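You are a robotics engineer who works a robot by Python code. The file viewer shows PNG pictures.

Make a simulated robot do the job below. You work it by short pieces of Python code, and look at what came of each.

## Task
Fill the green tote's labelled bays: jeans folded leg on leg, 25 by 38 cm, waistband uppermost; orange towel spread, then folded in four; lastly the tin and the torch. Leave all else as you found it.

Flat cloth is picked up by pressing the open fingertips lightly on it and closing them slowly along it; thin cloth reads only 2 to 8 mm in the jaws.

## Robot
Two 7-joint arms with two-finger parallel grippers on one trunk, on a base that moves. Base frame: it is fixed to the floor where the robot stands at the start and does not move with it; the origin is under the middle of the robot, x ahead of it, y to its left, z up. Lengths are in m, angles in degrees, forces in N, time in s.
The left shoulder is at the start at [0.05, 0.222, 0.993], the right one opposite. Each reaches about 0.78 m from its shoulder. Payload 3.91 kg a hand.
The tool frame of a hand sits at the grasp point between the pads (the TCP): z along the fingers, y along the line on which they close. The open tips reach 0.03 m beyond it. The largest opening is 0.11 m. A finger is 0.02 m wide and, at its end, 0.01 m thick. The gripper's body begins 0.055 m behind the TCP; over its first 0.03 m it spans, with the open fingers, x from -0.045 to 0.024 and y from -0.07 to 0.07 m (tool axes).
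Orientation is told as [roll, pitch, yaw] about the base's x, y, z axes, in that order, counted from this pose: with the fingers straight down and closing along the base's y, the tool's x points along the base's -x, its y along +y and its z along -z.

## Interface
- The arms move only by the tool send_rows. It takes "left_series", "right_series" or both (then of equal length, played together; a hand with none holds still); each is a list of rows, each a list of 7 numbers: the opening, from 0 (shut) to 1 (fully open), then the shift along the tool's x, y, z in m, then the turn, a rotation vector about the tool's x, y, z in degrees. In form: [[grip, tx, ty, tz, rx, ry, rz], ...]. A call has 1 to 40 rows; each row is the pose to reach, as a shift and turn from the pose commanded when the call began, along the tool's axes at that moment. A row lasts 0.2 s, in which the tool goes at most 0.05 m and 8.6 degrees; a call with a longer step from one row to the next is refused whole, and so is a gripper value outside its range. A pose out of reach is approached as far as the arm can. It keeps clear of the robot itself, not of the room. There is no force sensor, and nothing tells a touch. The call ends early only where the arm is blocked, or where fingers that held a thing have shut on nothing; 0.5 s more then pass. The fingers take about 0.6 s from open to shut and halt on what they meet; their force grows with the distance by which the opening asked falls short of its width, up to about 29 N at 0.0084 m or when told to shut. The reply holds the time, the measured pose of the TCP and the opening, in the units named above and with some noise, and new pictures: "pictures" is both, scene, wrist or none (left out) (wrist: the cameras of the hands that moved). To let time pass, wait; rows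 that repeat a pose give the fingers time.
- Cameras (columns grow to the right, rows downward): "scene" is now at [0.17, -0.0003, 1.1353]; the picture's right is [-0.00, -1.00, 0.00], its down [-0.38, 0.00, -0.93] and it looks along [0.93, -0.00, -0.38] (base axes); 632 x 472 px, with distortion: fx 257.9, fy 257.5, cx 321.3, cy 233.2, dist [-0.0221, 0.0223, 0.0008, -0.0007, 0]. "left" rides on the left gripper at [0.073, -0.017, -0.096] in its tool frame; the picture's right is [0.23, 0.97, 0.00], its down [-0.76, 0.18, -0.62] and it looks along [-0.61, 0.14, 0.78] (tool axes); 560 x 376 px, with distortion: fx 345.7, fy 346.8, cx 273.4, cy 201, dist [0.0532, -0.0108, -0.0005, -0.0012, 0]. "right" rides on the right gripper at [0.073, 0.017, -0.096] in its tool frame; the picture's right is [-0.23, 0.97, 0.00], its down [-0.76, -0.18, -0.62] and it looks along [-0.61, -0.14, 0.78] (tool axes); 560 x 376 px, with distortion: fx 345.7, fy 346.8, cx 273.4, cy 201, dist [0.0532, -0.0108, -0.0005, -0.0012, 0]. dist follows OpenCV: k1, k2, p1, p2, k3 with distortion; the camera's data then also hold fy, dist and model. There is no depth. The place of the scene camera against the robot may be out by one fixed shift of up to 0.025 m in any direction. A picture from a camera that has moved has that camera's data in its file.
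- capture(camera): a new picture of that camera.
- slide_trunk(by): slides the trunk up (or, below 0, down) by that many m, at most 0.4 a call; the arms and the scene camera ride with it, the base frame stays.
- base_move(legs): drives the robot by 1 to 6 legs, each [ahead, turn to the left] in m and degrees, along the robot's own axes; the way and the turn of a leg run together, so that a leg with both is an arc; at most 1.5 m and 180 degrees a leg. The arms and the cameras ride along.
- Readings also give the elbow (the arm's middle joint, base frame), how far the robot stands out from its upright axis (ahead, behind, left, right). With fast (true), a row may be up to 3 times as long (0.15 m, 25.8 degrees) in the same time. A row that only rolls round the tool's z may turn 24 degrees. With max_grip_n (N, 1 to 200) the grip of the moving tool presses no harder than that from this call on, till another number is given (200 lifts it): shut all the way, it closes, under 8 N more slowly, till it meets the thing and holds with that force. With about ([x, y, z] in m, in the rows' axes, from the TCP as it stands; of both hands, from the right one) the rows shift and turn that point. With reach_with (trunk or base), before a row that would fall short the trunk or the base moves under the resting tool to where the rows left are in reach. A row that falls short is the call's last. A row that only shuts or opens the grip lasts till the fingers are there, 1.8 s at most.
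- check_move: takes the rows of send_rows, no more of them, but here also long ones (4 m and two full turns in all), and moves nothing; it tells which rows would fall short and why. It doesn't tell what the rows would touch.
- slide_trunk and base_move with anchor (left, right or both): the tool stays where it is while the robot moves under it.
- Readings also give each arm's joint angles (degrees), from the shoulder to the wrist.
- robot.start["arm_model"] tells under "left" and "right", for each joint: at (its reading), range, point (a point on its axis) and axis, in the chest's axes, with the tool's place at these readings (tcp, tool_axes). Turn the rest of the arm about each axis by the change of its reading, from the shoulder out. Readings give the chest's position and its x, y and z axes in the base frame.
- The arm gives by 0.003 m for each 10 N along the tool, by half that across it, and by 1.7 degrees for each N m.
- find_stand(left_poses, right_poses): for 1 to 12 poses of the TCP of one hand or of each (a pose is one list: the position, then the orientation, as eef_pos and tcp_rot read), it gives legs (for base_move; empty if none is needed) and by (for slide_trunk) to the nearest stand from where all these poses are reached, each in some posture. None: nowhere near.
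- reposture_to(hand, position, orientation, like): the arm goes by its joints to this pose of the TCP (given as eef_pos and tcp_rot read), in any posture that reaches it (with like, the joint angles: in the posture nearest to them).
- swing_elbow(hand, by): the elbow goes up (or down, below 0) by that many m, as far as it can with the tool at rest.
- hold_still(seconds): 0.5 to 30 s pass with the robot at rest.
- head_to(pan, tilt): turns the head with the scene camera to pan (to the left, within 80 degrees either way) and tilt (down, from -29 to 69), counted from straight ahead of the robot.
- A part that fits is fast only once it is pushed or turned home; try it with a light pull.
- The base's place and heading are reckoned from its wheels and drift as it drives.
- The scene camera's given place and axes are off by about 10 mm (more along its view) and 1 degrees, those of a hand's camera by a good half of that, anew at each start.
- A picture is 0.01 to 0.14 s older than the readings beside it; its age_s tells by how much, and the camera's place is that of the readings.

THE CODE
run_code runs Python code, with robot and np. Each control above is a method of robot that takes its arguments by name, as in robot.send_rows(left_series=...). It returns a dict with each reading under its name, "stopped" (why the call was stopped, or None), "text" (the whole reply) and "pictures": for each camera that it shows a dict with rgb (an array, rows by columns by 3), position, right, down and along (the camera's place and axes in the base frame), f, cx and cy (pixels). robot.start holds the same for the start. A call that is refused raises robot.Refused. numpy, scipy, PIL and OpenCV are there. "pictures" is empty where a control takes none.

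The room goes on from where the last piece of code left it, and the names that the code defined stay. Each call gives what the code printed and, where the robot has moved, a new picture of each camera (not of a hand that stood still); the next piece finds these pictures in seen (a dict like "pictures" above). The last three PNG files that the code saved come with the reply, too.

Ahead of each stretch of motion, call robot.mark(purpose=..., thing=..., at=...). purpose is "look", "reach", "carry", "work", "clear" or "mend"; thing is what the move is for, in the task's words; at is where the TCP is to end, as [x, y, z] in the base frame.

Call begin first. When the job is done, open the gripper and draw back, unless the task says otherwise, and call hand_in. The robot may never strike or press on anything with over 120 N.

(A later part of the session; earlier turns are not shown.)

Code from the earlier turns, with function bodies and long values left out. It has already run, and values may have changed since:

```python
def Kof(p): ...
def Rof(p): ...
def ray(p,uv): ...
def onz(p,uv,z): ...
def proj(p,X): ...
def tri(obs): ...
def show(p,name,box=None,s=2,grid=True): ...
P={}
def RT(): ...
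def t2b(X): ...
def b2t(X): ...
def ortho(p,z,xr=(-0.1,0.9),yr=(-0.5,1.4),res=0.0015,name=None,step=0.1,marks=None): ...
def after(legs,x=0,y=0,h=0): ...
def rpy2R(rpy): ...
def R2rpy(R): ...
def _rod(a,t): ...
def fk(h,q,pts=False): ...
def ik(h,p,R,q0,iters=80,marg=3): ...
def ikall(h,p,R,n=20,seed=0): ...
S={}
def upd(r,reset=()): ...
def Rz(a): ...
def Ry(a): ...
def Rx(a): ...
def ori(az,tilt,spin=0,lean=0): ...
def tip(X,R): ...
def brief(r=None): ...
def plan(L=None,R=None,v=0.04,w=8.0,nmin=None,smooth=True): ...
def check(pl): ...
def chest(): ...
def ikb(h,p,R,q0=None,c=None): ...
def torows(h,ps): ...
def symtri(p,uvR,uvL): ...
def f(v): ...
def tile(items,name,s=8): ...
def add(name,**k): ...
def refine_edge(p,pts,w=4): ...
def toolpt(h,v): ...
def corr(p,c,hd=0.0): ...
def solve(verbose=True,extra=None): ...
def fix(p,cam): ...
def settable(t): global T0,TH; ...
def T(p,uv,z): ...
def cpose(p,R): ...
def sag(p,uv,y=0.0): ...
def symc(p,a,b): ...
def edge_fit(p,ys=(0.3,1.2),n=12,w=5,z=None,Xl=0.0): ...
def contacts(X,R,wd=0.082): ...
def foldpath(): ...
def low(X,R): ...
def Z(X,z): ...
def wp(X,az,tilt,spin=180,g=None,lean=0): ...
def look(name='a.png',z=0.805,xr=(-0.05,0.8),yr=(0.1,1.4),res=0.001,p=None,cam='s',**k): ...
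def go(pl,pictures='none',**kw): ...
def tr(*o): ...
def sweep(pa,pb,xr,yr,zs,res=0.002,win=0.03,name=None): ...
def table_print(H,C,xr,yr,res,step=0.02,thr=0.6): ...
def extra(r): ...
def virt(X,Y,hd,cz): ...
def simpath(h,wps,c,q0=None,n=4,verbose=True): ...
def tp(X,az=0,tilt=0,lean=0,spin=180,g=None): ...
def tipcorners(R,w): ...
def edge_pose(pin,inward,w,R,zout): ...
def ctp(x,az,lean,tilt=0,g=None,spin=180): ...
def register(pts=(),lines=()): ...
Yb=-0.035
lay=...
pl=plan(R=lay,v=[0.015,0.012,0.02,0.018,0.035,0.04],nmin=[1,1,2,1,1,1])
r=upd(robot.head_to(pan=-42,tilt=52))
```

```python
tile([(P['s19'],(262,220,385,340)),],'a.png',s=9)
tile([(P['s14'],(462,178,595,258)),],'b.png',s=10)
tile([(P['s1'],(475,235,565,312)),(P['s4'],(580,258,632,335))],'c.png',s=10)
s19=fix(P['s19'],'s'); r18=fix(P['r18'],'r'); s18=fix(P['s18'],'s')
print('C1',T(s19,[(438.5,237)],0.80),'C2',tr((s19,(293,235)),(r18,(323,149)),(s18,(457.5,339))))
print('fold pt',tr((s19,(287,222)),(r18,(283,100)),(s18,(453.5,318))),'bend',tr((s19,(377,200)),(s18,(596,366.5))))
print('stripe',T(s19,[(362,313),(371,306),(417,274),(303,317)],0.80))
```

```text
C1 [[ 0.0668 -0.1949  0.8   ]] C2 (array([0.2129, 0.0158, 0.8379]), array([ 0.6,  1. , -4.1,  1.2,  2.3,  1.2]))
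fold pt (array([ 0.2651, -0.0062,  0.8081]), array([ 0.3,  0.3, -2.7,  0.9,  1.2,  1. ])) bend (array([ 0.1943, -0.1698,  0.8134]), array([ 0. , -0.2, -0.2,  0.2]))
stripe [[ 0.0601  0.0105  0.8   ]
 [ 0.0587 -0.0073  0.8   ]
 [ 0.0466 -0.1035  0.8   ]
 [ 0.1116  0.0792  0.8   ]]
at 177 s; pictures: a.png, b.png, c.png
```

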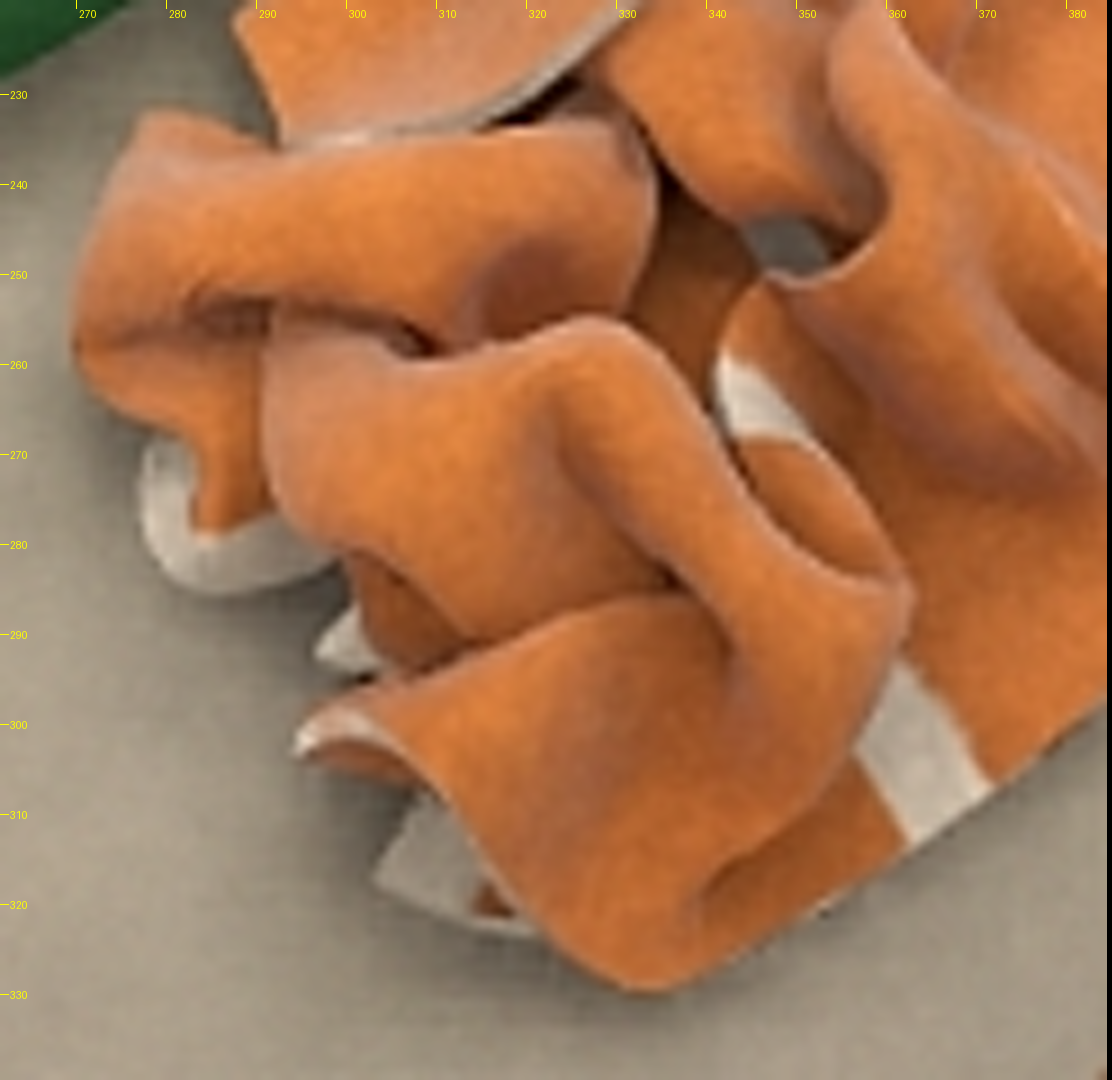

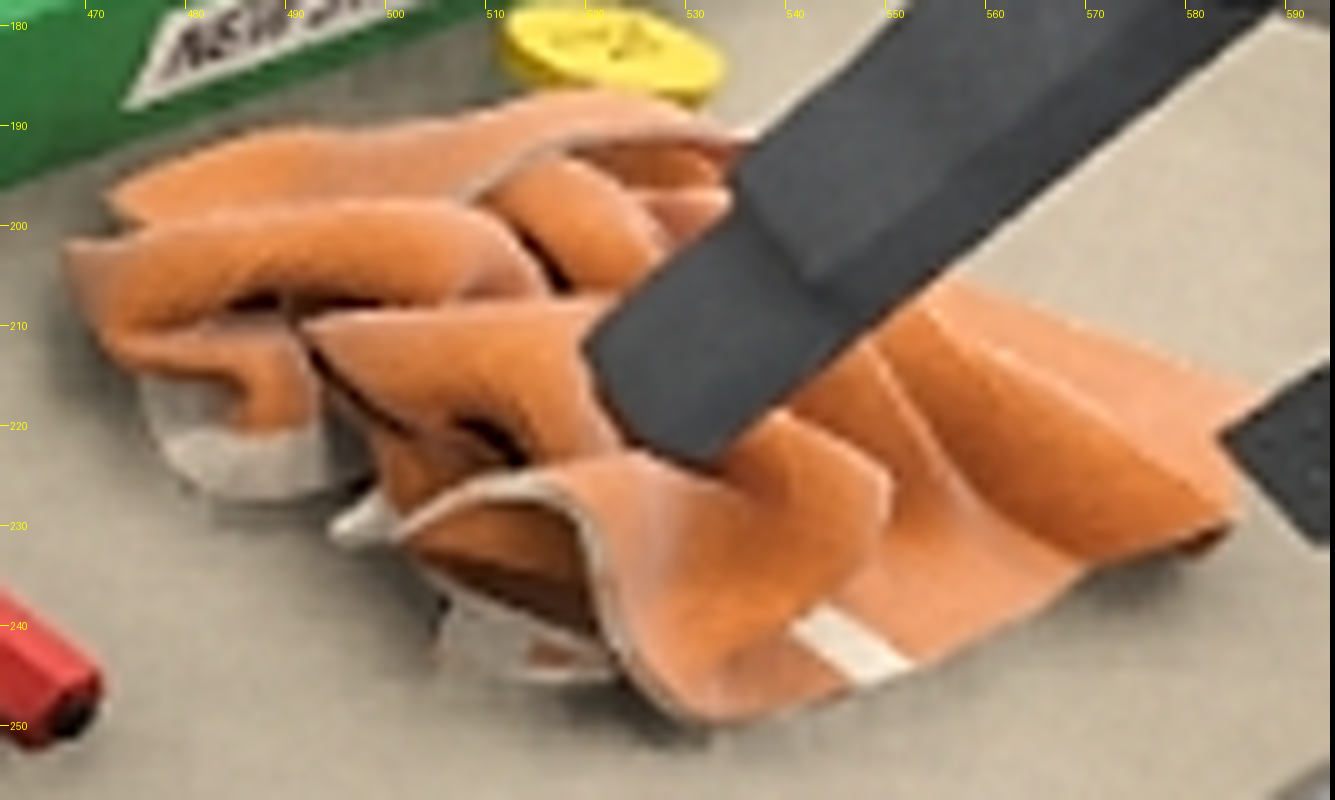

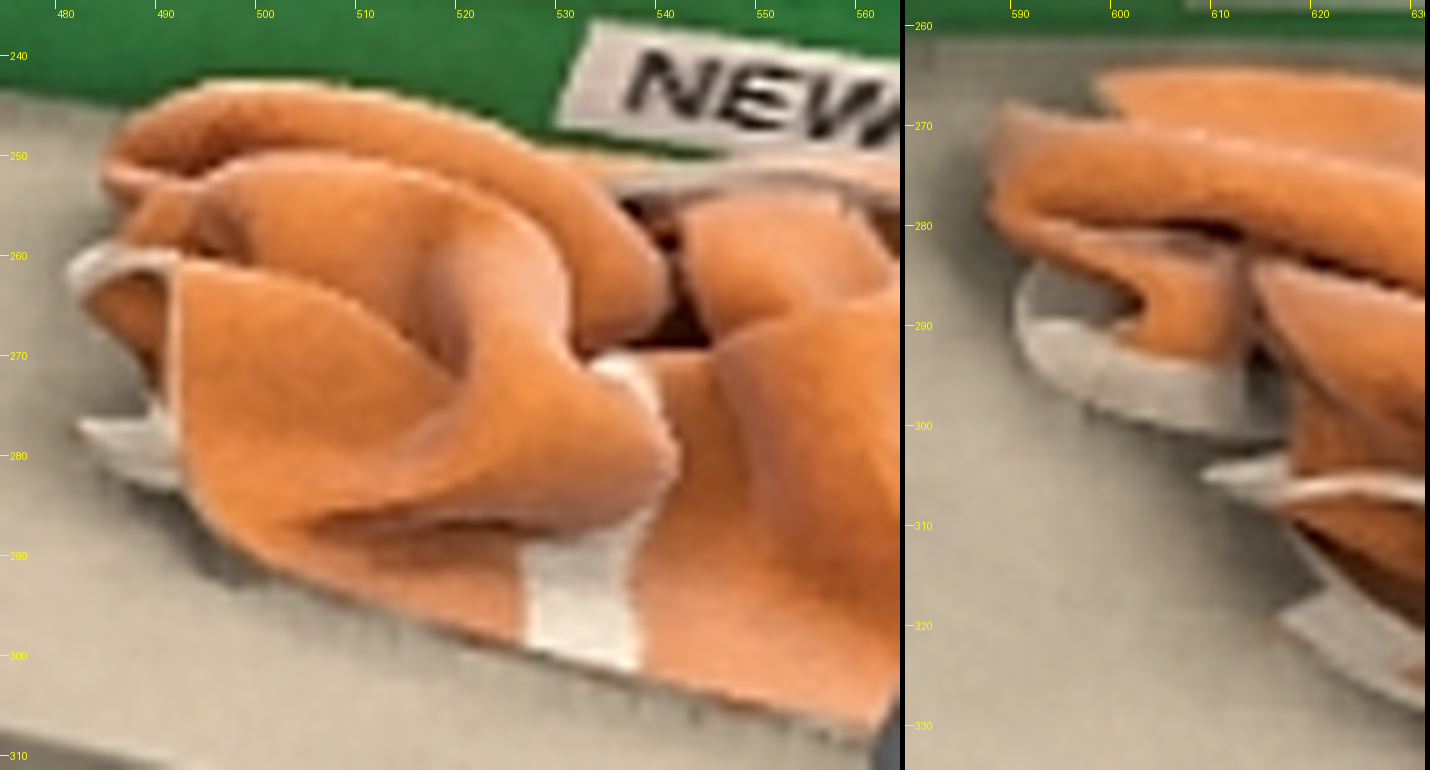

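```python
print('C3',T(s19,[(303,317),(310,308),(321,323),(314,320.5)],0.801))
s14_=None
print('loop',tr((s19,(294.5,302)),(s18,(427,413))),tr((s19,(303,317)),(s18,(426.5,436))))
robot.mark(purpose='reach',thing='orange towel (room for the elbows)',at=[float(a) for a in t2b([0.1,-0.08,1.05])])
r=upd(robot.base_move(legs=[[-0.16,0]]),('left','right')); brief(r)
L=[tp([0.09,0.35,0.99],az=-35,tilt=15,g=0.5),tp([0.10,0.125,0.89],az=-90,tilt=30,g=0.45)]
R=[tp([0.09,-0.13,0.97],az=-75,lean=6,g=0.55),tp([0.075,-0.178,0.88],az=-90,lean=5,g=0.5)]
pl=plan(L=L,R=R,v=0.04); r=check(pl)
if 'every row' in r['text']:
    robot.mark(purpose='reach',thing='orange towel, corners of the long edge',at=[float(a) for a in R[-1][0]])
    r=go(pl,pictures='both'); brief(r)
    P['l20']=r['pictures']['left'];P['r20']=r['pictures']['right'];P['s20']=r['pictures']['scene']
    show(P['l20'],'a.png',s=2.5)
```

```text
C3 [[0.1113 0.0794 0.801 ]
 [0.1151 0.0633 0.801 ]
 [0.0878 0.0655 0.801 ]
 [0.0971 0.0707 0.801 ]]
loop (array([0.1328, 0.0775, 0.8097]), array([ 0. ,  0.9,  0.5, -1. ])) (array([0.1147, 0.0776, 0.7868]), array([ 0. ,  0.9,  0.4, -1. ]))
t 178.4 stopped None
left tcpT [0.0726 0.5656 1.0422] tipT [0.0774 0.5674 1.0126] err [0. 0. 0.] w 0.0768 q [119.9, 79.1, -92.3, 117.1, -80.8, 106.1, 58.4] elb [-0.1752  0.7082  1.119 ]
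right tcpT [ 0.0985 -0.087   1.0492] tipT [ 0.1021 -0.0849  1.0195] err [0. 0. 0.] w 0.0662 q [128.0, 71.1, -101.5, 117.2, -70.3, 98.5, 109.1] elb [-0.1155 -0.2983  1.15  ]
baseT [-0.276   0.1899] 1.7 chest z 1.0821 head [-42.1, 52.1]
16 rows: every row is in reach
t 182.7 stopped None
left tcpT [0.0988 0.1402 0.9157] tipT [0.0989 0.1251 0.8897] err [-1.2  0.2 -0.3] w 0.0488 q [90.5, 22.0, -91.0, 107.8, -86.5, 59.1, -6.9] elb [0.0477 0.5195 1.084 ]
right tcpT [ 0.0726 -0.1778  0.9099] tipT [ 0.0753 -0.1778  0.88  ] err [0.2 0.2 0. ] w 0.0542 q [114.4, 91.0, -110.6, 123.5, -91.3, 89.1, 124.4] elb [-0.1933 -0.3239  1.081 ]
baseT [-0.2766  0.1899] 1.7 chest z 1.0822 head [-42.1, 52.1]
at 183 s; pictures: scene, right, left, a.png
```

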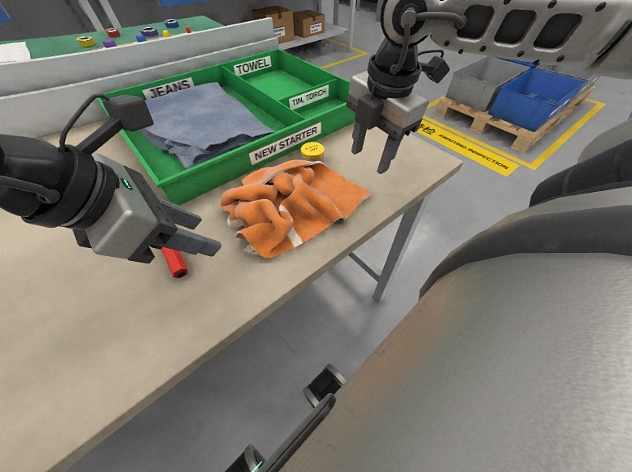

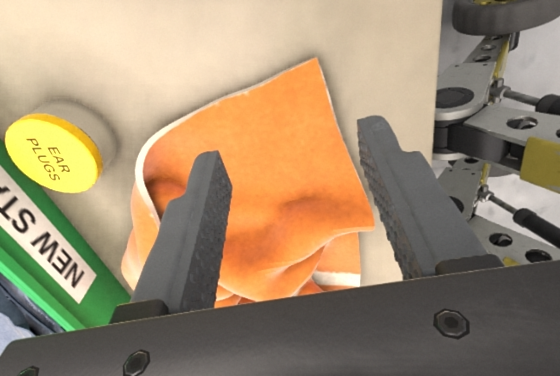

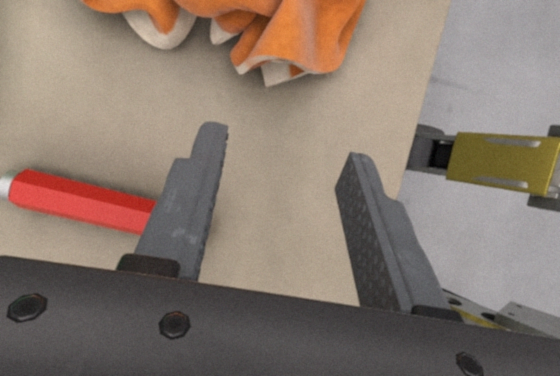

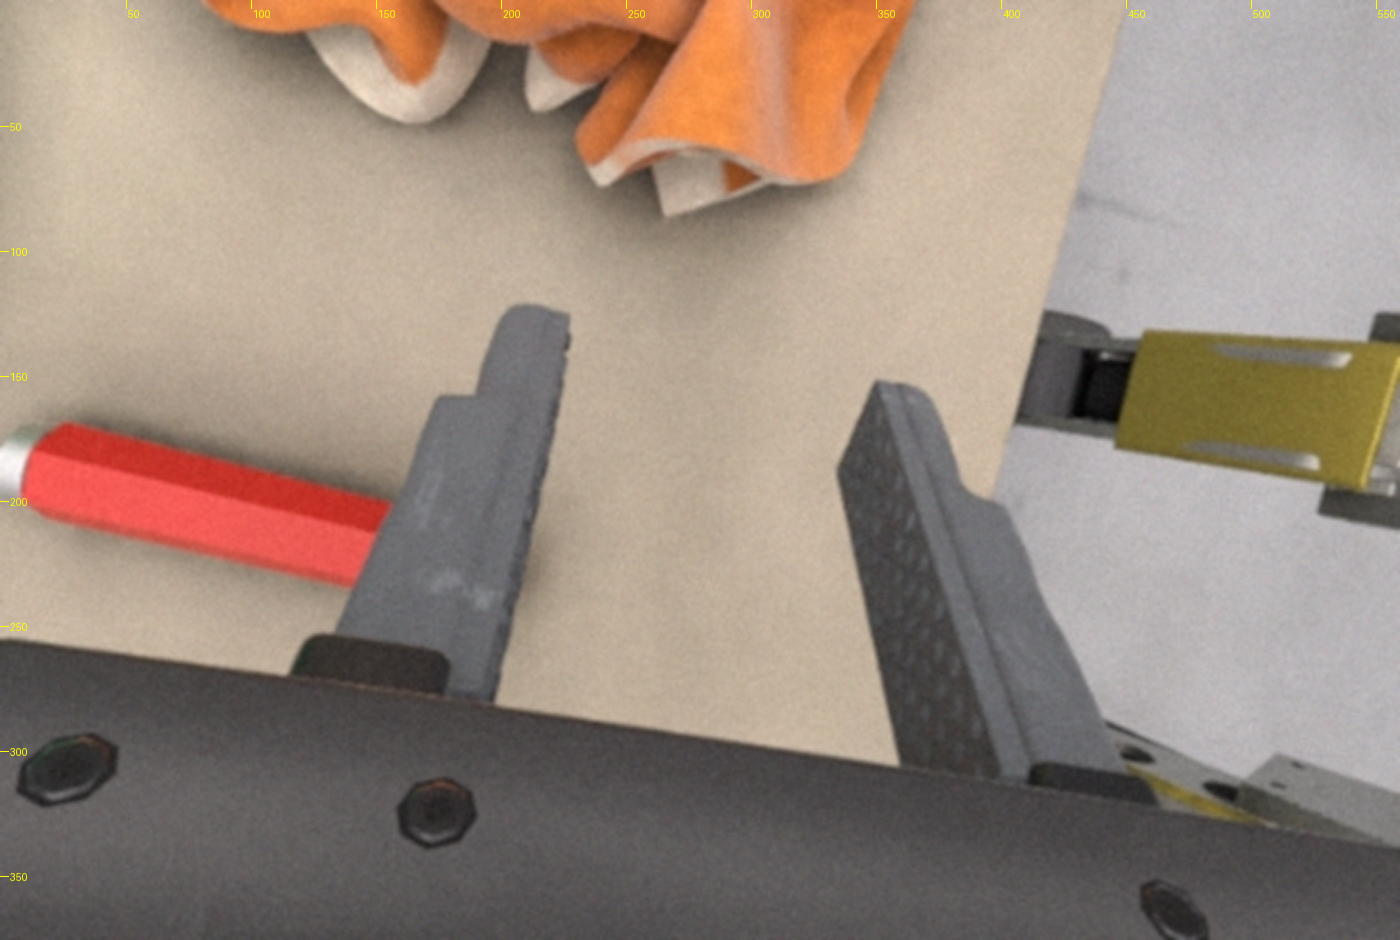

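```python
l20=fix(P['l20'],'l');r20=fix(P['r20'],'r');s20=fix(P['s20'],'s')
print(edge_fit(l20,ys=(0.02,0.2),n=6,w=10),edge_fit(r20,ys=(-0.25,-0.1),n=6,w=10),edge_fit(s20,ys=(-0.35,0.3),n=6,w=5))
print('C1',T(r20,[(317,58),(345,150),(372,226),(240,90)],0.801))
print('C3',T(l20,[(266,86),(260,66),(290,77),(305,73),(289,65)],0.801))
show(P['s20'],'a.png',box=(205,150,305,270),s=9)
show(P['l20'],'b.png',box=(190,0,370,110),s=7)
```

```text
[[-0.0028  0.02    0.7959]
 [-0.0029  0.0561  0.7959]
 [-0.0031  0.0921  0.7959]
 [-0.002   0.1281  0.7959]
 [ 0.0074  0.1635  0.7959]
 [-0.007   0.2006  0.7959]] [[-0.0045 -0.1888  0.7959]
 [-0.0052 -0.1587  0.7959]
 [-0.0057 -0.1286  0.7959]
 [-0.0062 -0.0986  0.7959]] [[-0.0005 -0.3497  0.7959]
 [ 0.0004 -0.2202  0.7959]
 [ 0.0008 -0.0902  0.7959]
 [ 0.0016  0.0399  0.7959]
 [ 0.0018  0.1701  0.7959]
 [ 0.0026  0.3006  0.7959]]
C1 [[ 0.0572 -0.1901  0.801 ]
 [ 0.0481 -0.1283  0.801 ]
 [ 0.0351 -0.0566  0.801 ]
 [ 0.1056 -0.1813  0.801 ]]
C3 [[0.106  0.0842 0.801 ]
 [0.1122 0.0732 0.801 ]
 [0.0918 0.0754 0.801 ]
 [0.0827 0.0708 0.801 ]
 [0.094  0.0684 0.801 ]]
at 183 s; pictures: a.png, b.png
```

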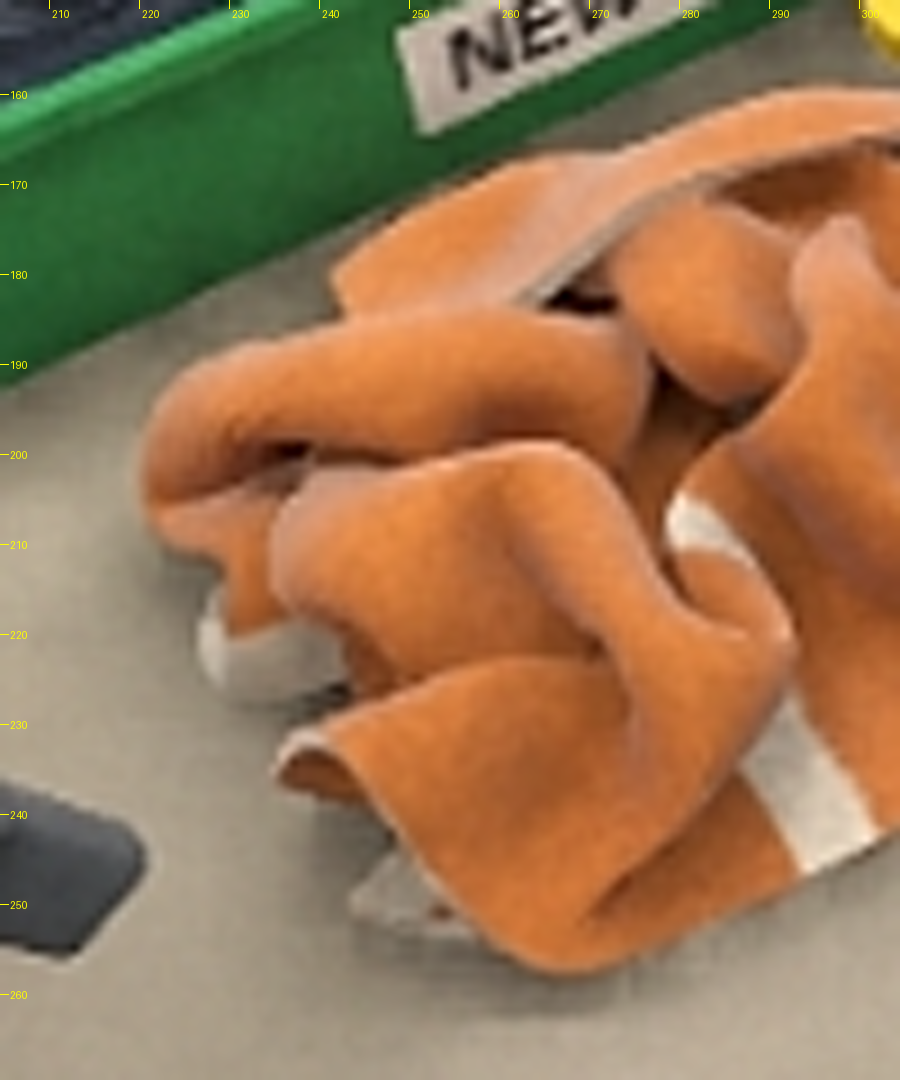

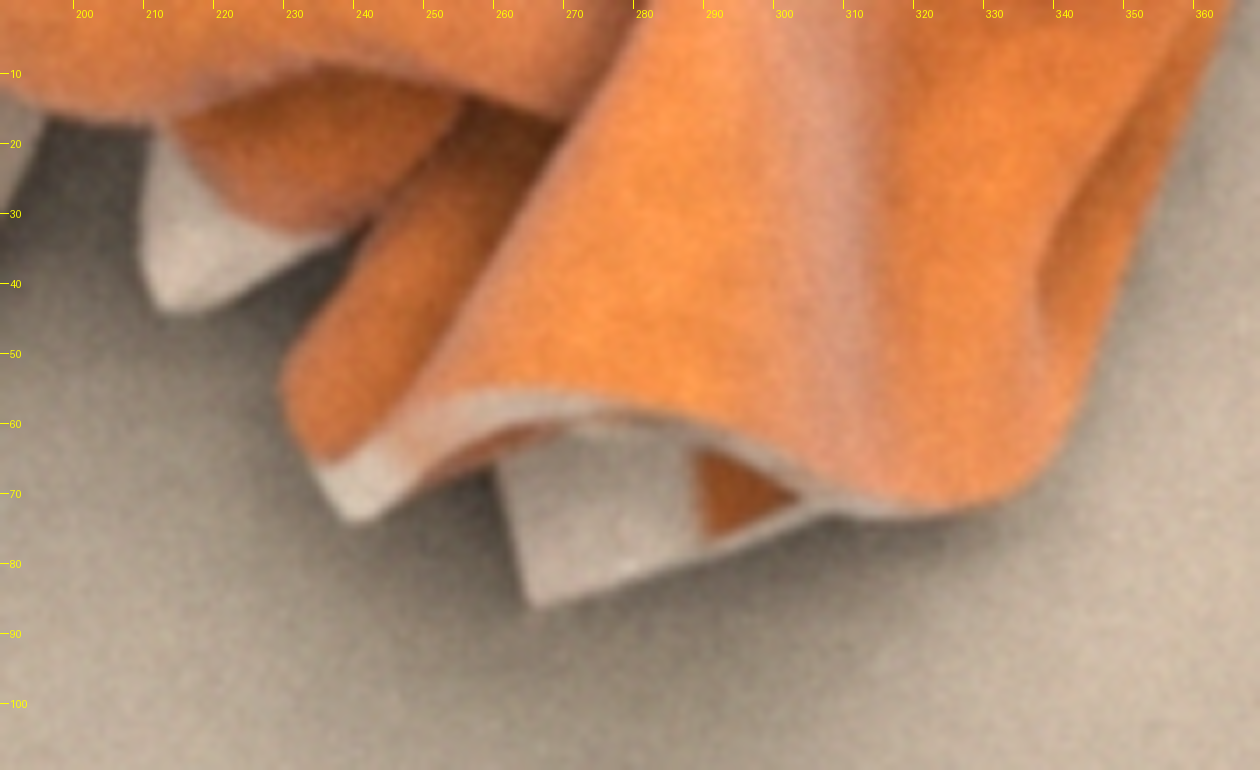

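```python
print('tip',tr((l20,(266,86)),(s20,(243,250))))
print('loop tip',tr((l20,(240,73)),(s20,(235,235))))
print('rim top',tr((l20,(266,56)),(s20,(239.5,231))))
print('band/edge',tr((l20,(290,77)),(s20,(251.5,252))))
print('C1',tr((r20,(317,58)),(s20,(371.5,194))))
print('tin lid',tr((r20,(52,152)),(s20,(313.5,150))),tr((s19,(364.5,183)),(s18,(583,334.5)),(s20,(313.5,150))))
```

```text
tip (array([0.1063, 0.0834, 0.8065]), array([ 0.5, -2.9, -0.8,  0.7]))
loop tip (array([0.1231, 0.0831, 0.8303]), array([ 0.8, -5.1, -1.3,  1. ]))
rim top (array([0.1112, 0.0761, 0.8471]), array([ 0.6, -4.2, -1. ,  0.8]))
band/edge (array([0.0926, 0.0749, 0.8077]), array([ 0.6, -3. , -0.8,  0.7]))
C1 (array([ 0.0589, -0.1894,  0.8017]), array([-2.8,  2.3,  0.9,  0.4]))
tin lid (array([ 0.2283, -0.1742,  0.826 ]), array([ 0.7, -0.4, -0.1, -0.2])) (array([ 0.2396, -0.1838,  0.817 ]), array([ 0.6,  0.4, -1.5, -0.3,  0. , -0.6]))
at 183 s; pictures: none, as the robot has not moved
```

```python
pin1=(0.090,-0.172); w0=0.044
def edge_grasp(pin,inward,az,w0,sgn,tilt=0,l0=4,l1=16,z=0.7985,th=0.003,spin=180):
    "returns touch pose and closing waypoints; sgn: sign of the lean that points the fingers into the cloth"
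    e=edge_pose(pin,inward,w0,ori(az,tilt,spin,sgn*l0),z)
    ws=np.linspace(w0,0.004,4)[1:]; ls=np.linspace(l0,l1,4)[1:]
    cl=[edge_pose(pin,inward,w,ori(az,tilt,spin,sgn*l),max(z,z+th-(w+0.008)*np.sin(np.radians(l)))) for w,l in zip(ws,ls)]
    return e,cl+[(None,None,0.0)]
e0,cl=edge_grasp(pin1,(1,0),-90,w0,1)
robot.mark(purpose='reach',thing='orange towel, right corner',at=[float(a) for a in e0[0]])
r=go(plan(R=[(e0[0]+[0,0,0.025],e0[1],e0[2]),e0],v=[0.025,0.009]),pictures='wrist'); brief(r); print(S['right_tcp_rot'],R2rpy(e0[1]))
```

```text
t 184.2 stopped None
left tcpT [0.0987 0.1403 0.9158] tipT [0.0988 0.1253 0.8898] err [-1.3  0.3 -0.2] w 0.0488 q [90.5, 22.0, -91.0, 107.8, -86.5, 59.2, -6.9] elb [0.0477 0.5195 1.084 ]
right tcpT [ 0.0662 -0.1717  0.8319] tipT [ 0.0684 -0.1716  0.802 ] err [0.3 0.3 1.4] w 0.0443 q [103.9, 89.5, -116.9, 123.3, -99.6, 75.8, 126.8] elb [-0.1866 -0.3227  1.078 ]
baseT [-0.2766  0.1899] 1.7 chest z 1.0823 head [-42.1, 52.1]
[-4.1, -0.1, 106.9] [ -4.       0.     106.8574]
at 184 s; pictures: scene, right
```

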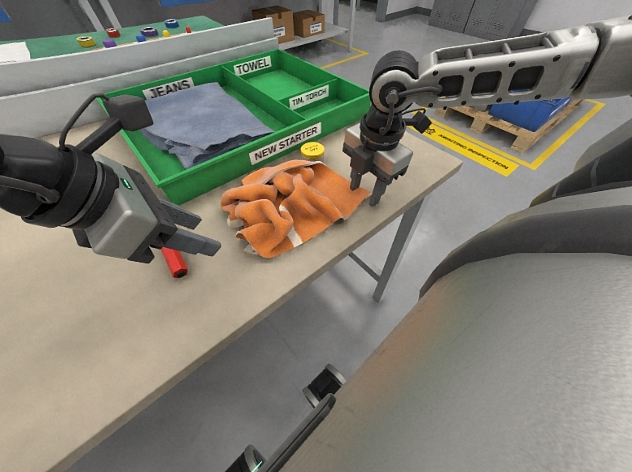

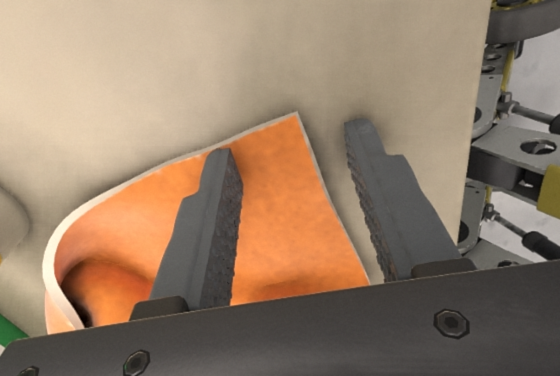

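```python
robot.mark(purpose='work',thing='orange towel, pinch the right corner',at=[float(a) for a in cl[-2][0]])
r=go(plan(R=cl,nmin=[2,2,2,1])); brief(r)
if S['right_gripper_width']>0.0012:
    R=[tp([0.078,-0.185,0.85],az=-90,lean=16),tp([0.06,-0.27,0.91],az=-90,lean=12)]
    robot.mark(purpose='work',thing='orange towel, draw out the long edge',at=[float(a) for a in R[-1][0]])
    r=go(plan(R=R,v=0.022),pictures='both'); brief(r); show(r['pictures']['scene'],'a.png',box=(190,80,450,290),s=5)
    show(robot.capture(camera='left')['pictures']['left'],'b.png',s=2)
```

```text
t 186.2 stopped None
left tcpT [0.0987 0.1403 0.9157] tipT [0.0988 0.1253 0.8897] err [-1.3  0.3 -0.3] w 0.0488 q [90.5, 22.0, -91.0, 107.8, -86.5, 59.1, -6.9] elb [0.0477 0.5195 1.084 ]
right tcpT [ 0.0804 -0.1716  0.8322] tipT [ 0.0888 -0.1714  0.8034] err [0.6 0.4 2.1] w 0.0027 q [102.3, 94.4, -116.9, 127.9, -110.2, 66.0, 129.5] elb [-0.2113 -0.3247  1.072 ]
baseT [-0.2766  0.1899] 1.7 chest z 1.0822 head [-42.1, 52.1]
t 188.3 stopped None
left tcpT [0.0989 0.1404 0.9157] tipT [0.0991 0.1253 0.8897] err [-1.1  0.4 -0.3] w 0.0488 q [90.5, 22.0, -91.0, 107.8, -86.5, 59.1, -6.9] elb [0.0477 0.5195 1.085 ]
right tcpT [ 0.0538 -0.27    0.94  ] tipT [ 0.0601 -0.27    0.9107] err [0.  0.  0.7] w 0.0027 q [119.7, 105.7, -105.0, 117.3, -93.7, 94.0, 104.0] elb [-0.2598 -0.3194  1.047 ]
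baseT [-0.2766  0.1899] 1.7 chest z 1.0827 head [-42.1, 52.1]
at 189 s; pictures: scene, right, a.png, b.png
```

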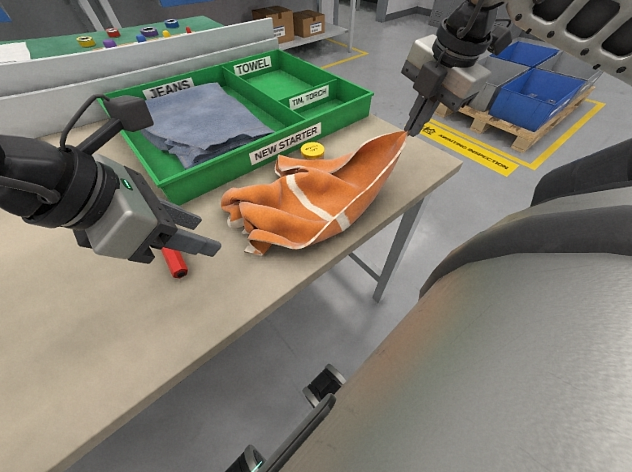

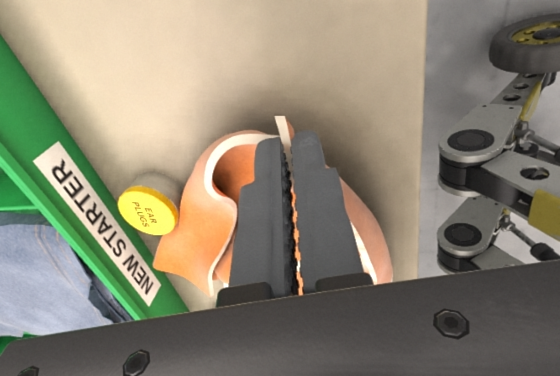

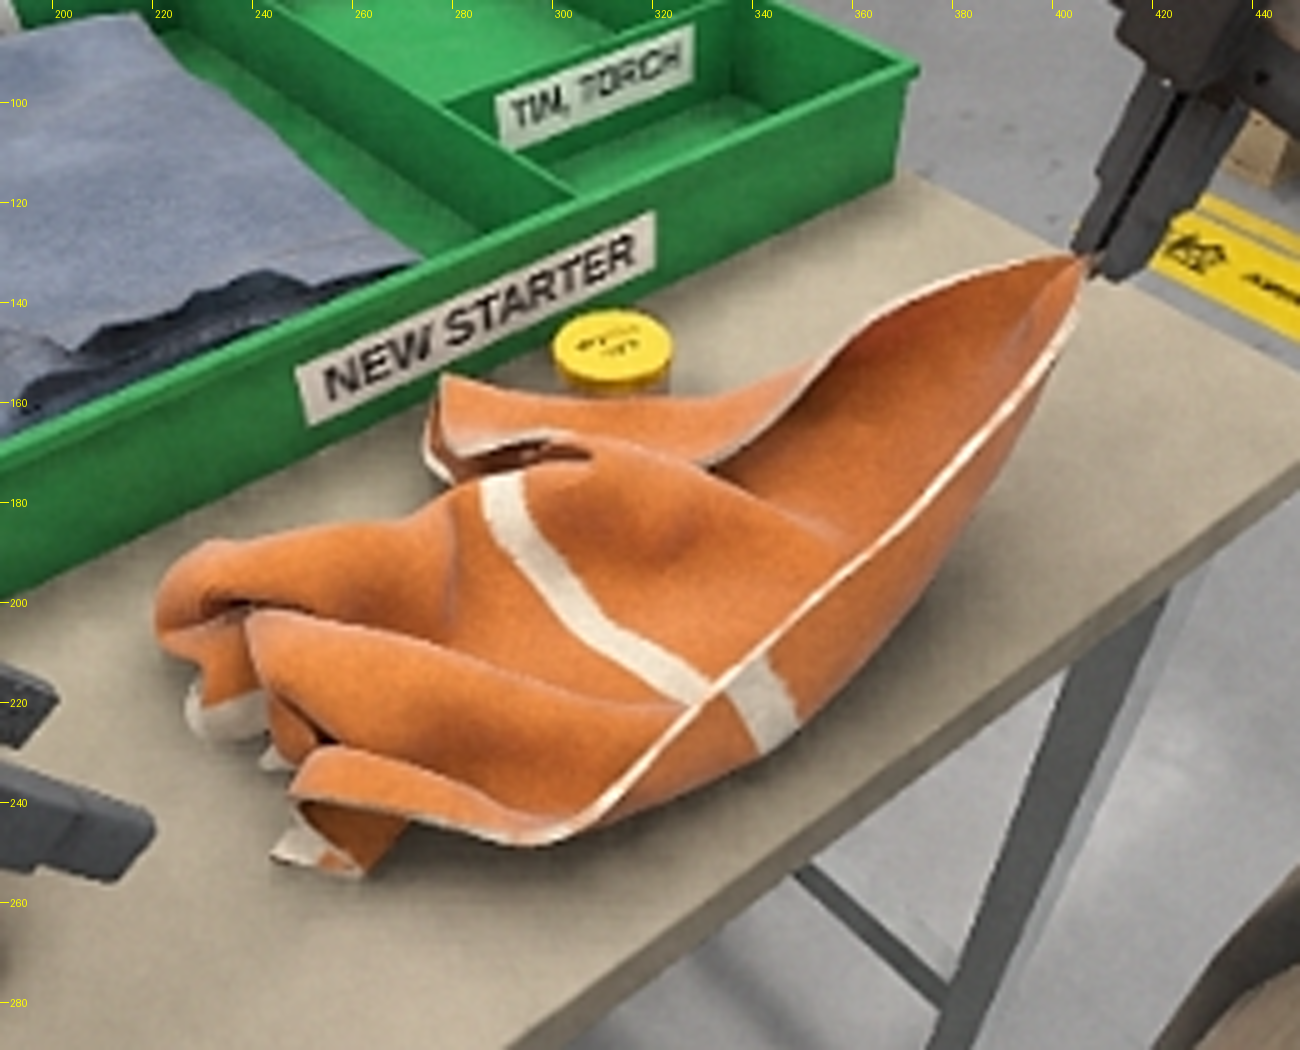

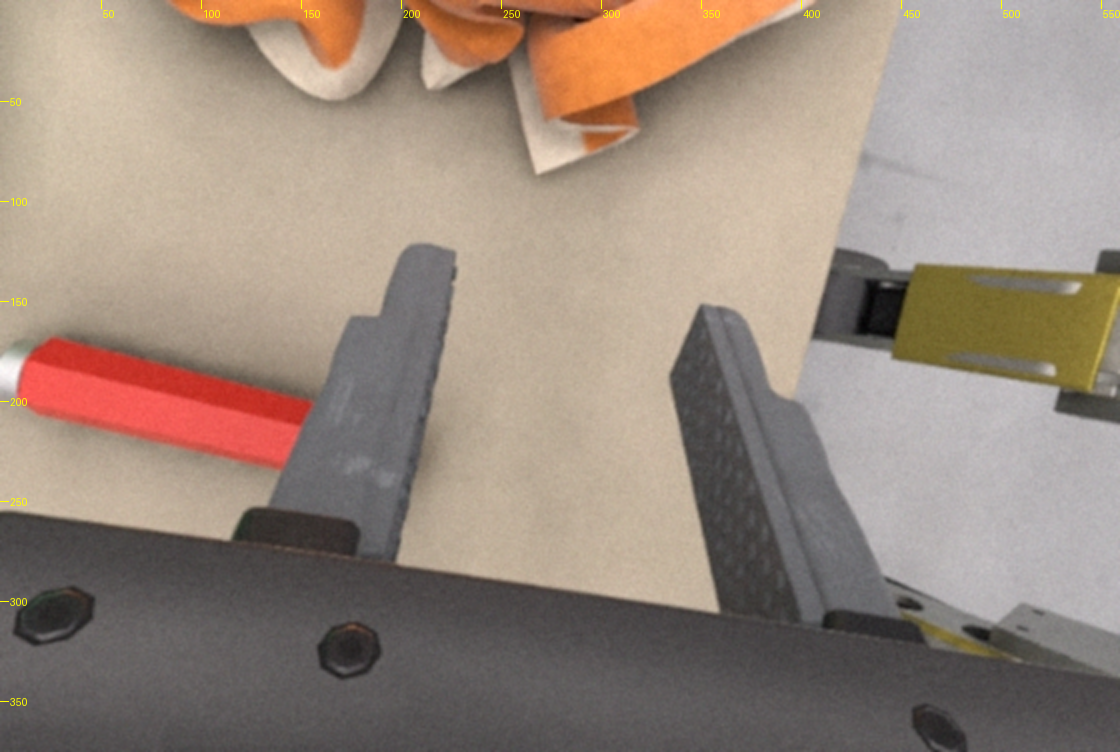

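```python
R=[tp([0.055,-0.355,0.915],az=-90,lean=10)]
pl=plan(R=R,v=0.02); r=check(pl)
if 'every row' in r['text']:
    robot.mark(purpose='work',thing='orange towel, draw out the long edge',at=[float(a) for a in R[-1][0]])
    r=go(pl,pictures='both'); brief(r); P['s21']=r['pictures']['scene']; show(P['s21'],'a.png',box=(190,80,450,290),s=5)
    P['l21']=robot.capture(camera='left')['pictures']['left']; show(P['l21'],'b.png',s=2)
```

```text
5 rows: every row is in reach
t 190.4 stopped None
left tcpT [0.0989 0.1402 0.9157] tipT [0.099  0.1251 0.8897] err [-1.1  0.2 -0.3] w 0.0488 q [90.5, 22.0, -91.0, 107.8, -86.5, 59.1, -6.9] elb [0.0477 0.5195 1.085 ]
right tcpT [ 0.0496 -0.355   0.9454] tipT [ 0.055  -0.355   0.9159] err [-0.2 -0.   0.9] w 0.0027 q [117.0, 105.2, -100.7, 100.2, -93.6, 96.1, 87.0] elb [-0.2591 -0.3206  1.052 ]
baseT [-0.2766  0.1899] 1.7 chest z 1.0827 head [-42.1, 52.1]
at 191 s; pictures: scene, right, a.png, b.png
```

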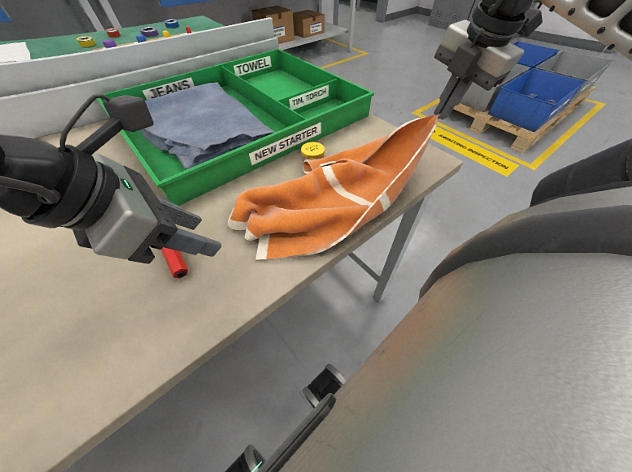

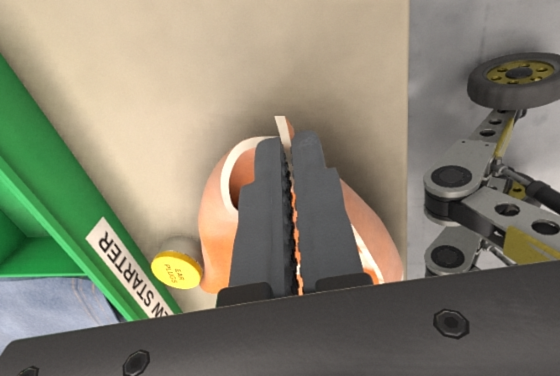

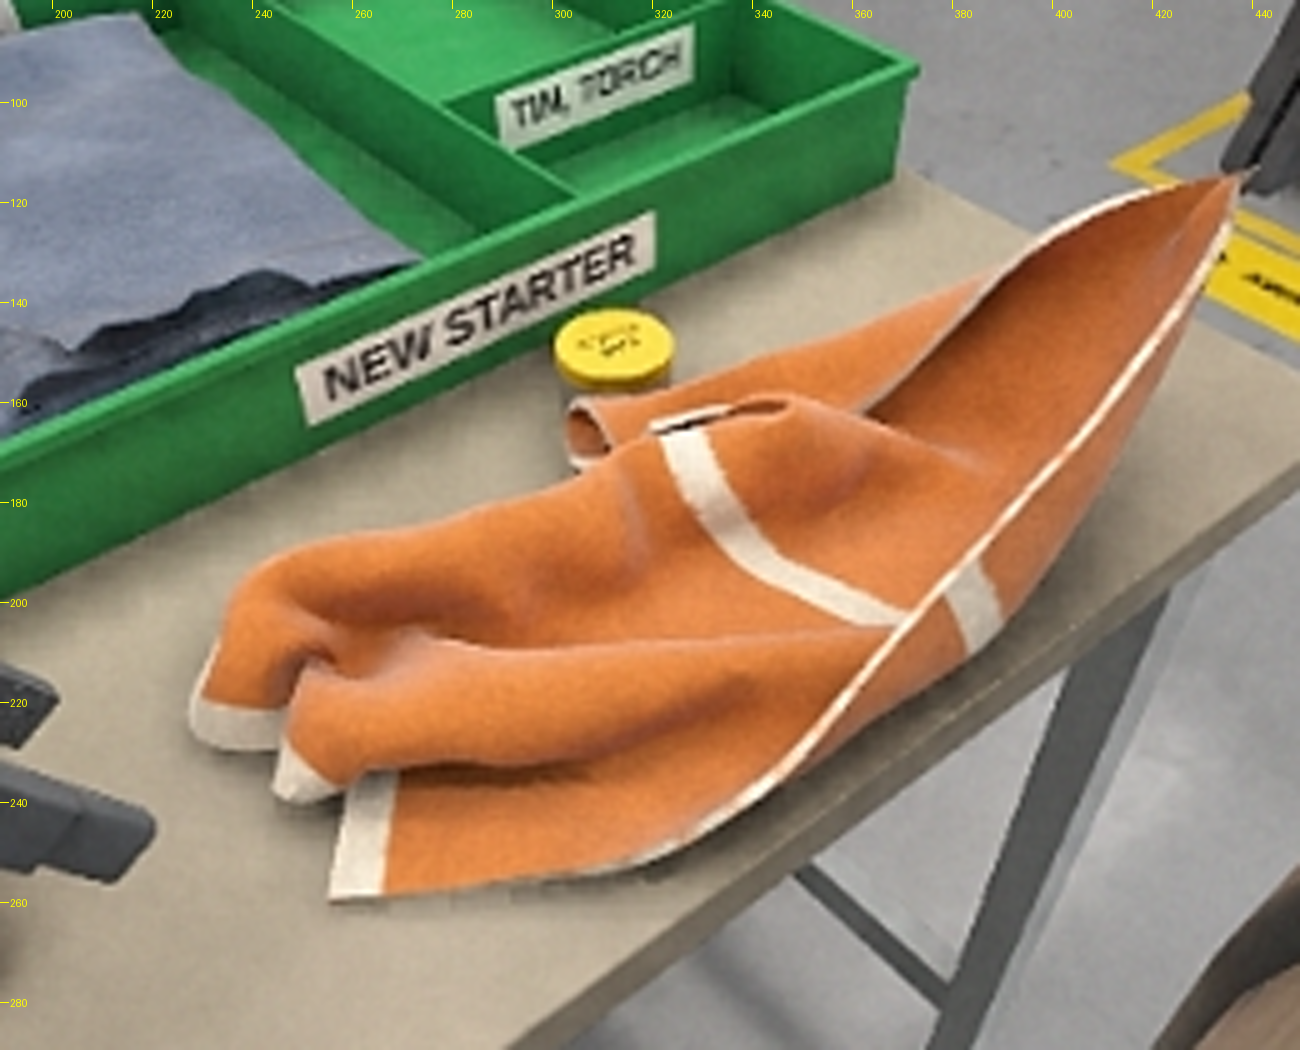

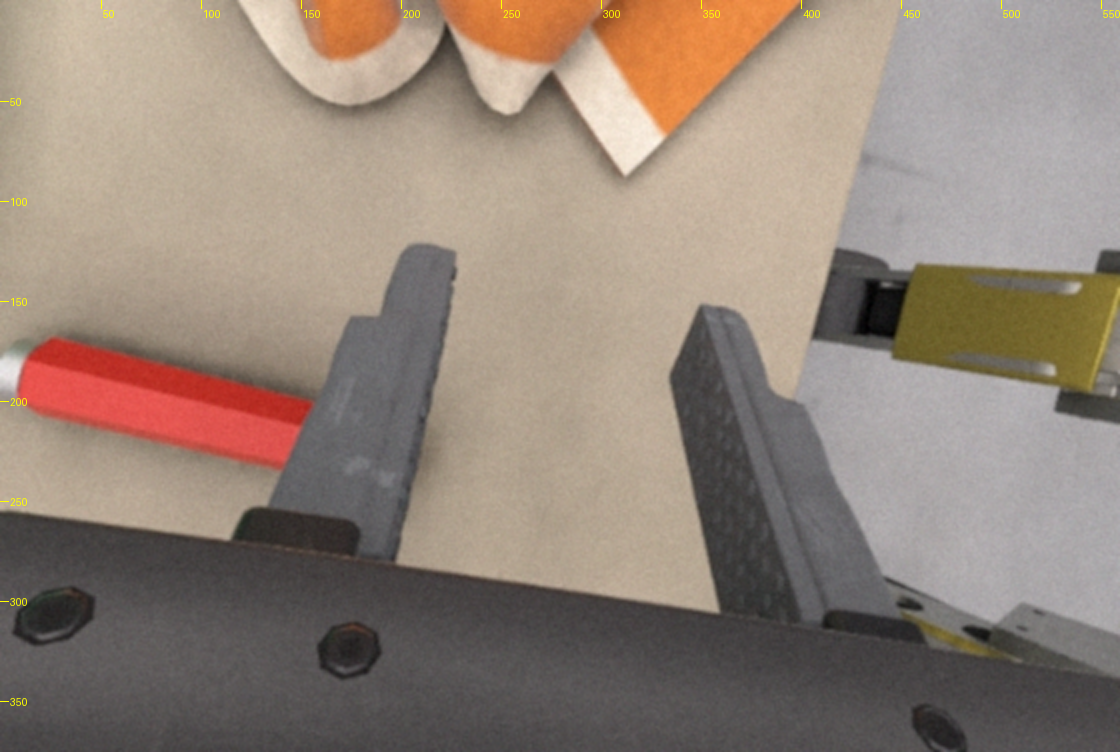

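```python
l21=fix(P['l21'],'l')
Q=T(l21,[(312,87.5),(395,3),(278,40)],0.802); print(Q)
c=Q[0,:2]; dl=Q[1,:2]-c; dl/=np.linalg.norm(dl); n=np.array([-dl[1],dl[0]]); print(dl,n, n@(Q[2,:2]-c)/np.linalg.norm(Q[2,:2]-c))
azl=np.degrees(np.arctan2(dl[1],dl[0])); print(azl)
w0=0.042; pin3=c+dl*0.016+n*0.031
e0,cl=edge_grasp(pin3,n,azl,w0,1,tilt=0)
print(pin3, simpath('left',[e0]+cl[:-1],chest()))
pl=plan(L=[(e0[0]+[0,0,0.03],e0[1],e0[2]),e0],v=[0.025,0.009]); r=check(pl)
if 'every row' in r['text']:
    robot.mark(purpose='reach',thing='orange towel, left corner',at=[float(a) for a in e0[0]])
    r=go(pl,pictures='wrist'); brief(r); print(S['left_tcp_rot'],R2rpy(e0[1]))
```

```text
[[0.0765 0.0788 0.802 ]
 [0.0353 0.0175 0.802 ]
 [0.1042 0.0558 0.802 ]]
[-0.5577 -0.83  ] [ 0.83   -0.5577] 0.9948926521926821
-123.89992848088359
   left [  92.  -11. -104.   84.  -90.   74.  -30.] 0.0 elbT [0.0578 0.3491 1.087 ]
   left [  93.  -11. -104.   87.  -94.   72.  -27.] 0.0001 elbT [0.0586 0.3531 1.0905]
   left [  93.  -10. -105.   89.  -98.   69.  -24.] 0.0001 elbT [0.0593 0.3565 1.0932]
   left [  93.   -9. -106.   91. -102.   67.  -21.] 0.0001 elbT [0.0598 0.3592 1.0948]
[0.0933 0.0482] (np.float64(0.00010835605067763985), array([  93.4726,   -9.4514, -106.1395,   91.3328, -102.4255,   66.8666,  -20.615 ]))
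10 rows: every row is in reach
t 193.1 stopped None
left tcpT [0.0736 0.0607 0.8333] tipT [0.0754 0.0594 0.8034] err [-0.6 -0.4  2.9] w 0.0429 q [92.1, -11.4, -103.4, 84.3, -90.3, 74.3, -29.9] elb [0.0577 0.3493 1.089 ]
right tcpT [ 0.0494 -0.3545  0.9458] tipT [ 0.0547 -0.3545  0.9163] err [-0.4  0.5  1.3] w 0.0027 q [117.0, 105.3, -100.7, 100.4, -93.6, 96.1, 87.1] elb [-0.2591 -0.3206  1.053 ]
baseT [-0.2766  0.1899] 1.7 chest z 1.0829 head [-42.1, 52.1]
[-4.2, 0.0, 72.9] [-4.      0.     72.9575]
at 193 s; pictures: scene, left
```

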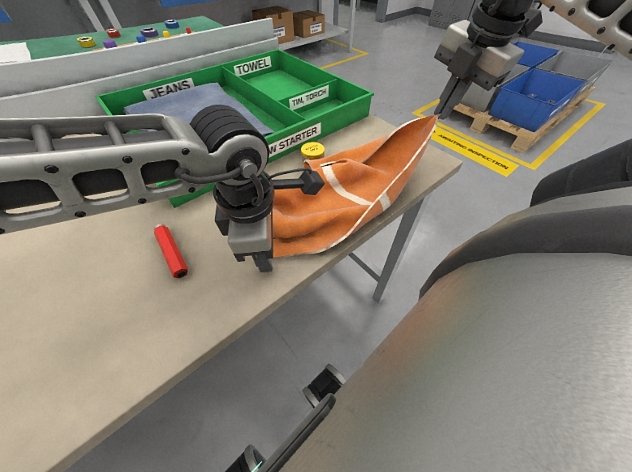

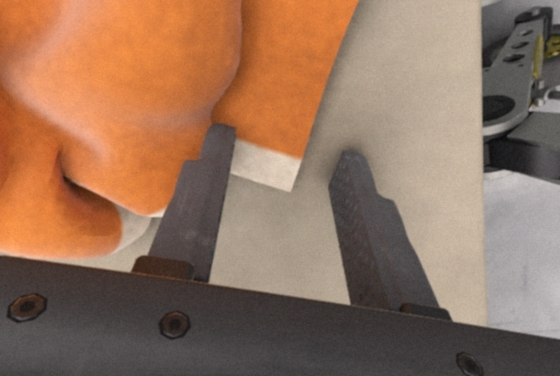

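```python
e0,cl=edge_grasp(pin3,n,azl,w0,1,z=0.7992,th=0.004)
robot.mark(purpose='work',thing='orange towel, pinch the left corner',at=[float(a) for a in cl[-2][0]])
r=go(plan(L=cl,nmin=[2,2,2,1])); brief(r)
if S['left_gripper_width']>0.0012:
    L=[tp([0.095,0.06,0.86],az=-115,lean=16),tp([0.12,0.11,0.97],az=-98,lean=20),tp([0.15,0.14,1.06],az=-90,lean=28)]
    R=[tp([0.065,-0.35,0.925],az=-90,lean=12),tp([0.11,-0.33,0.98],az=-90,lean=20),tp([0.15,-0.305,1.06],az=-90,lean=28)]
    pl=plan(L=L,R=R,v=0.025); r=check(pl)
    if 'every row' in r['text']:
        robot.mark(purpose='work',thing='orange towel, lift by the long edge',at=[float(a) for a in R[-1][0]])
        r=go(pl,pictures='both'); brief(r)
```

```text
t 195.2 stopped None
left tcpT [0.0844 0.0536 0.8329] tipT [0.0915 0.0489 0.8041] err [-0.4 -0.3  1.4] w 0.0024 q [93.8, -9.3, -106.0, 91.8, -102.6, 66.9, -20.4] elb [0.06   0.3601 1.097 ]
right tcpT [ 0.0497 -0.3545  0.9455] tipT [ 0.0551 -0.3545  0.916 ] err [-0.1  0.5  1. ] w 0.0027 q [117.0, 105.2, -100.7, 100.4, -93.6, 96.1, 87.1] elb [-0.2591 -0.3206  1.052 ]
baseT [-0.2766  0.1899] 1.7 chest z 1.0827 head [-42.1, 52.1]
12 rows: every row is in reach
STOPPED t: 196.8
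left_eef_pos: [0.7153, 0.1024, 0.9255]
left_tcp_rot: [-17.4, -0.2, 88.0]
left_gripper_width: 0.0
left_joint angles: [103.7, -5.2, -97.0, 95.9, -94.5, 77.7, -8.3]
left_elbow: [0.592, 0.382, 1.149]
right_eef_pos: [0.8166, -0.3071, 0.968]
right_tcp_rot: [-14.6, -0.1, 106.9]
right_gripper_width: 0.0027
right_joint angles: [121.1, 103.1, -101.0, 100.6, -93.1, 95.6, 89.5]
right_elbow: [0.505, -0.378, 1.054]
left joints allow a turn about the tool's z of: [160.0, -180.0]
right joints allow a turn about the tool's z of: [80.0, -260.0]
trunk travel left (down, up): [-0.324, 0.159]
robot x, y, heading: [0.3293, 0.1035, 18.6]
stands out: [0.41, 0.29, 0.29, 0.65]
chest position: [0.3295, 0.1074, 1.0819]
chest axes: [[0.947, 0.3213, 0.0], [-0.3213, 0.947, 0.0003], [0.0001, -0.0003, 1.0]]
head pan, tilt: [-42.1, 52.1]
stopped in row 5 (left hand): the held thing left the tool; the commanded pose is now the measured one
NOTE ['stopped in row 5 (left hand): the held thing left the tool; the commanded pose is now the measured one']
t 196.8 stopped stopped in row 5 (left hand): the held thing left the tool; the commanded pose is now the measured one
left tcpT [0.0925 0.0769 0.9255] tipT [0.1011 0.0741 0.8969] err [0. 0. 0.] w 0.0 q [103.7, -5.2, -97.0, 95.9, -94.5, 77.7, -8.3] elb [0.0556 0.3802 1.149 ]
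right tcpT [ 0.0707 -0.3444  0.968 ] tipT [ 0.0783 -0.3443  0.939 ] err [0. 0. 0.] w 0.0027 q [121.1, 103.1, -101.0, 100.6, -93.1, 95.6, 89.5] elb [-0.248  -0.3219  1.054 ]
baseT [-0.2766  0.1899] 1.7 chest z 1.0819 head [-42.1, 52.1]
at 197 s; pictures: scene, right, left
```

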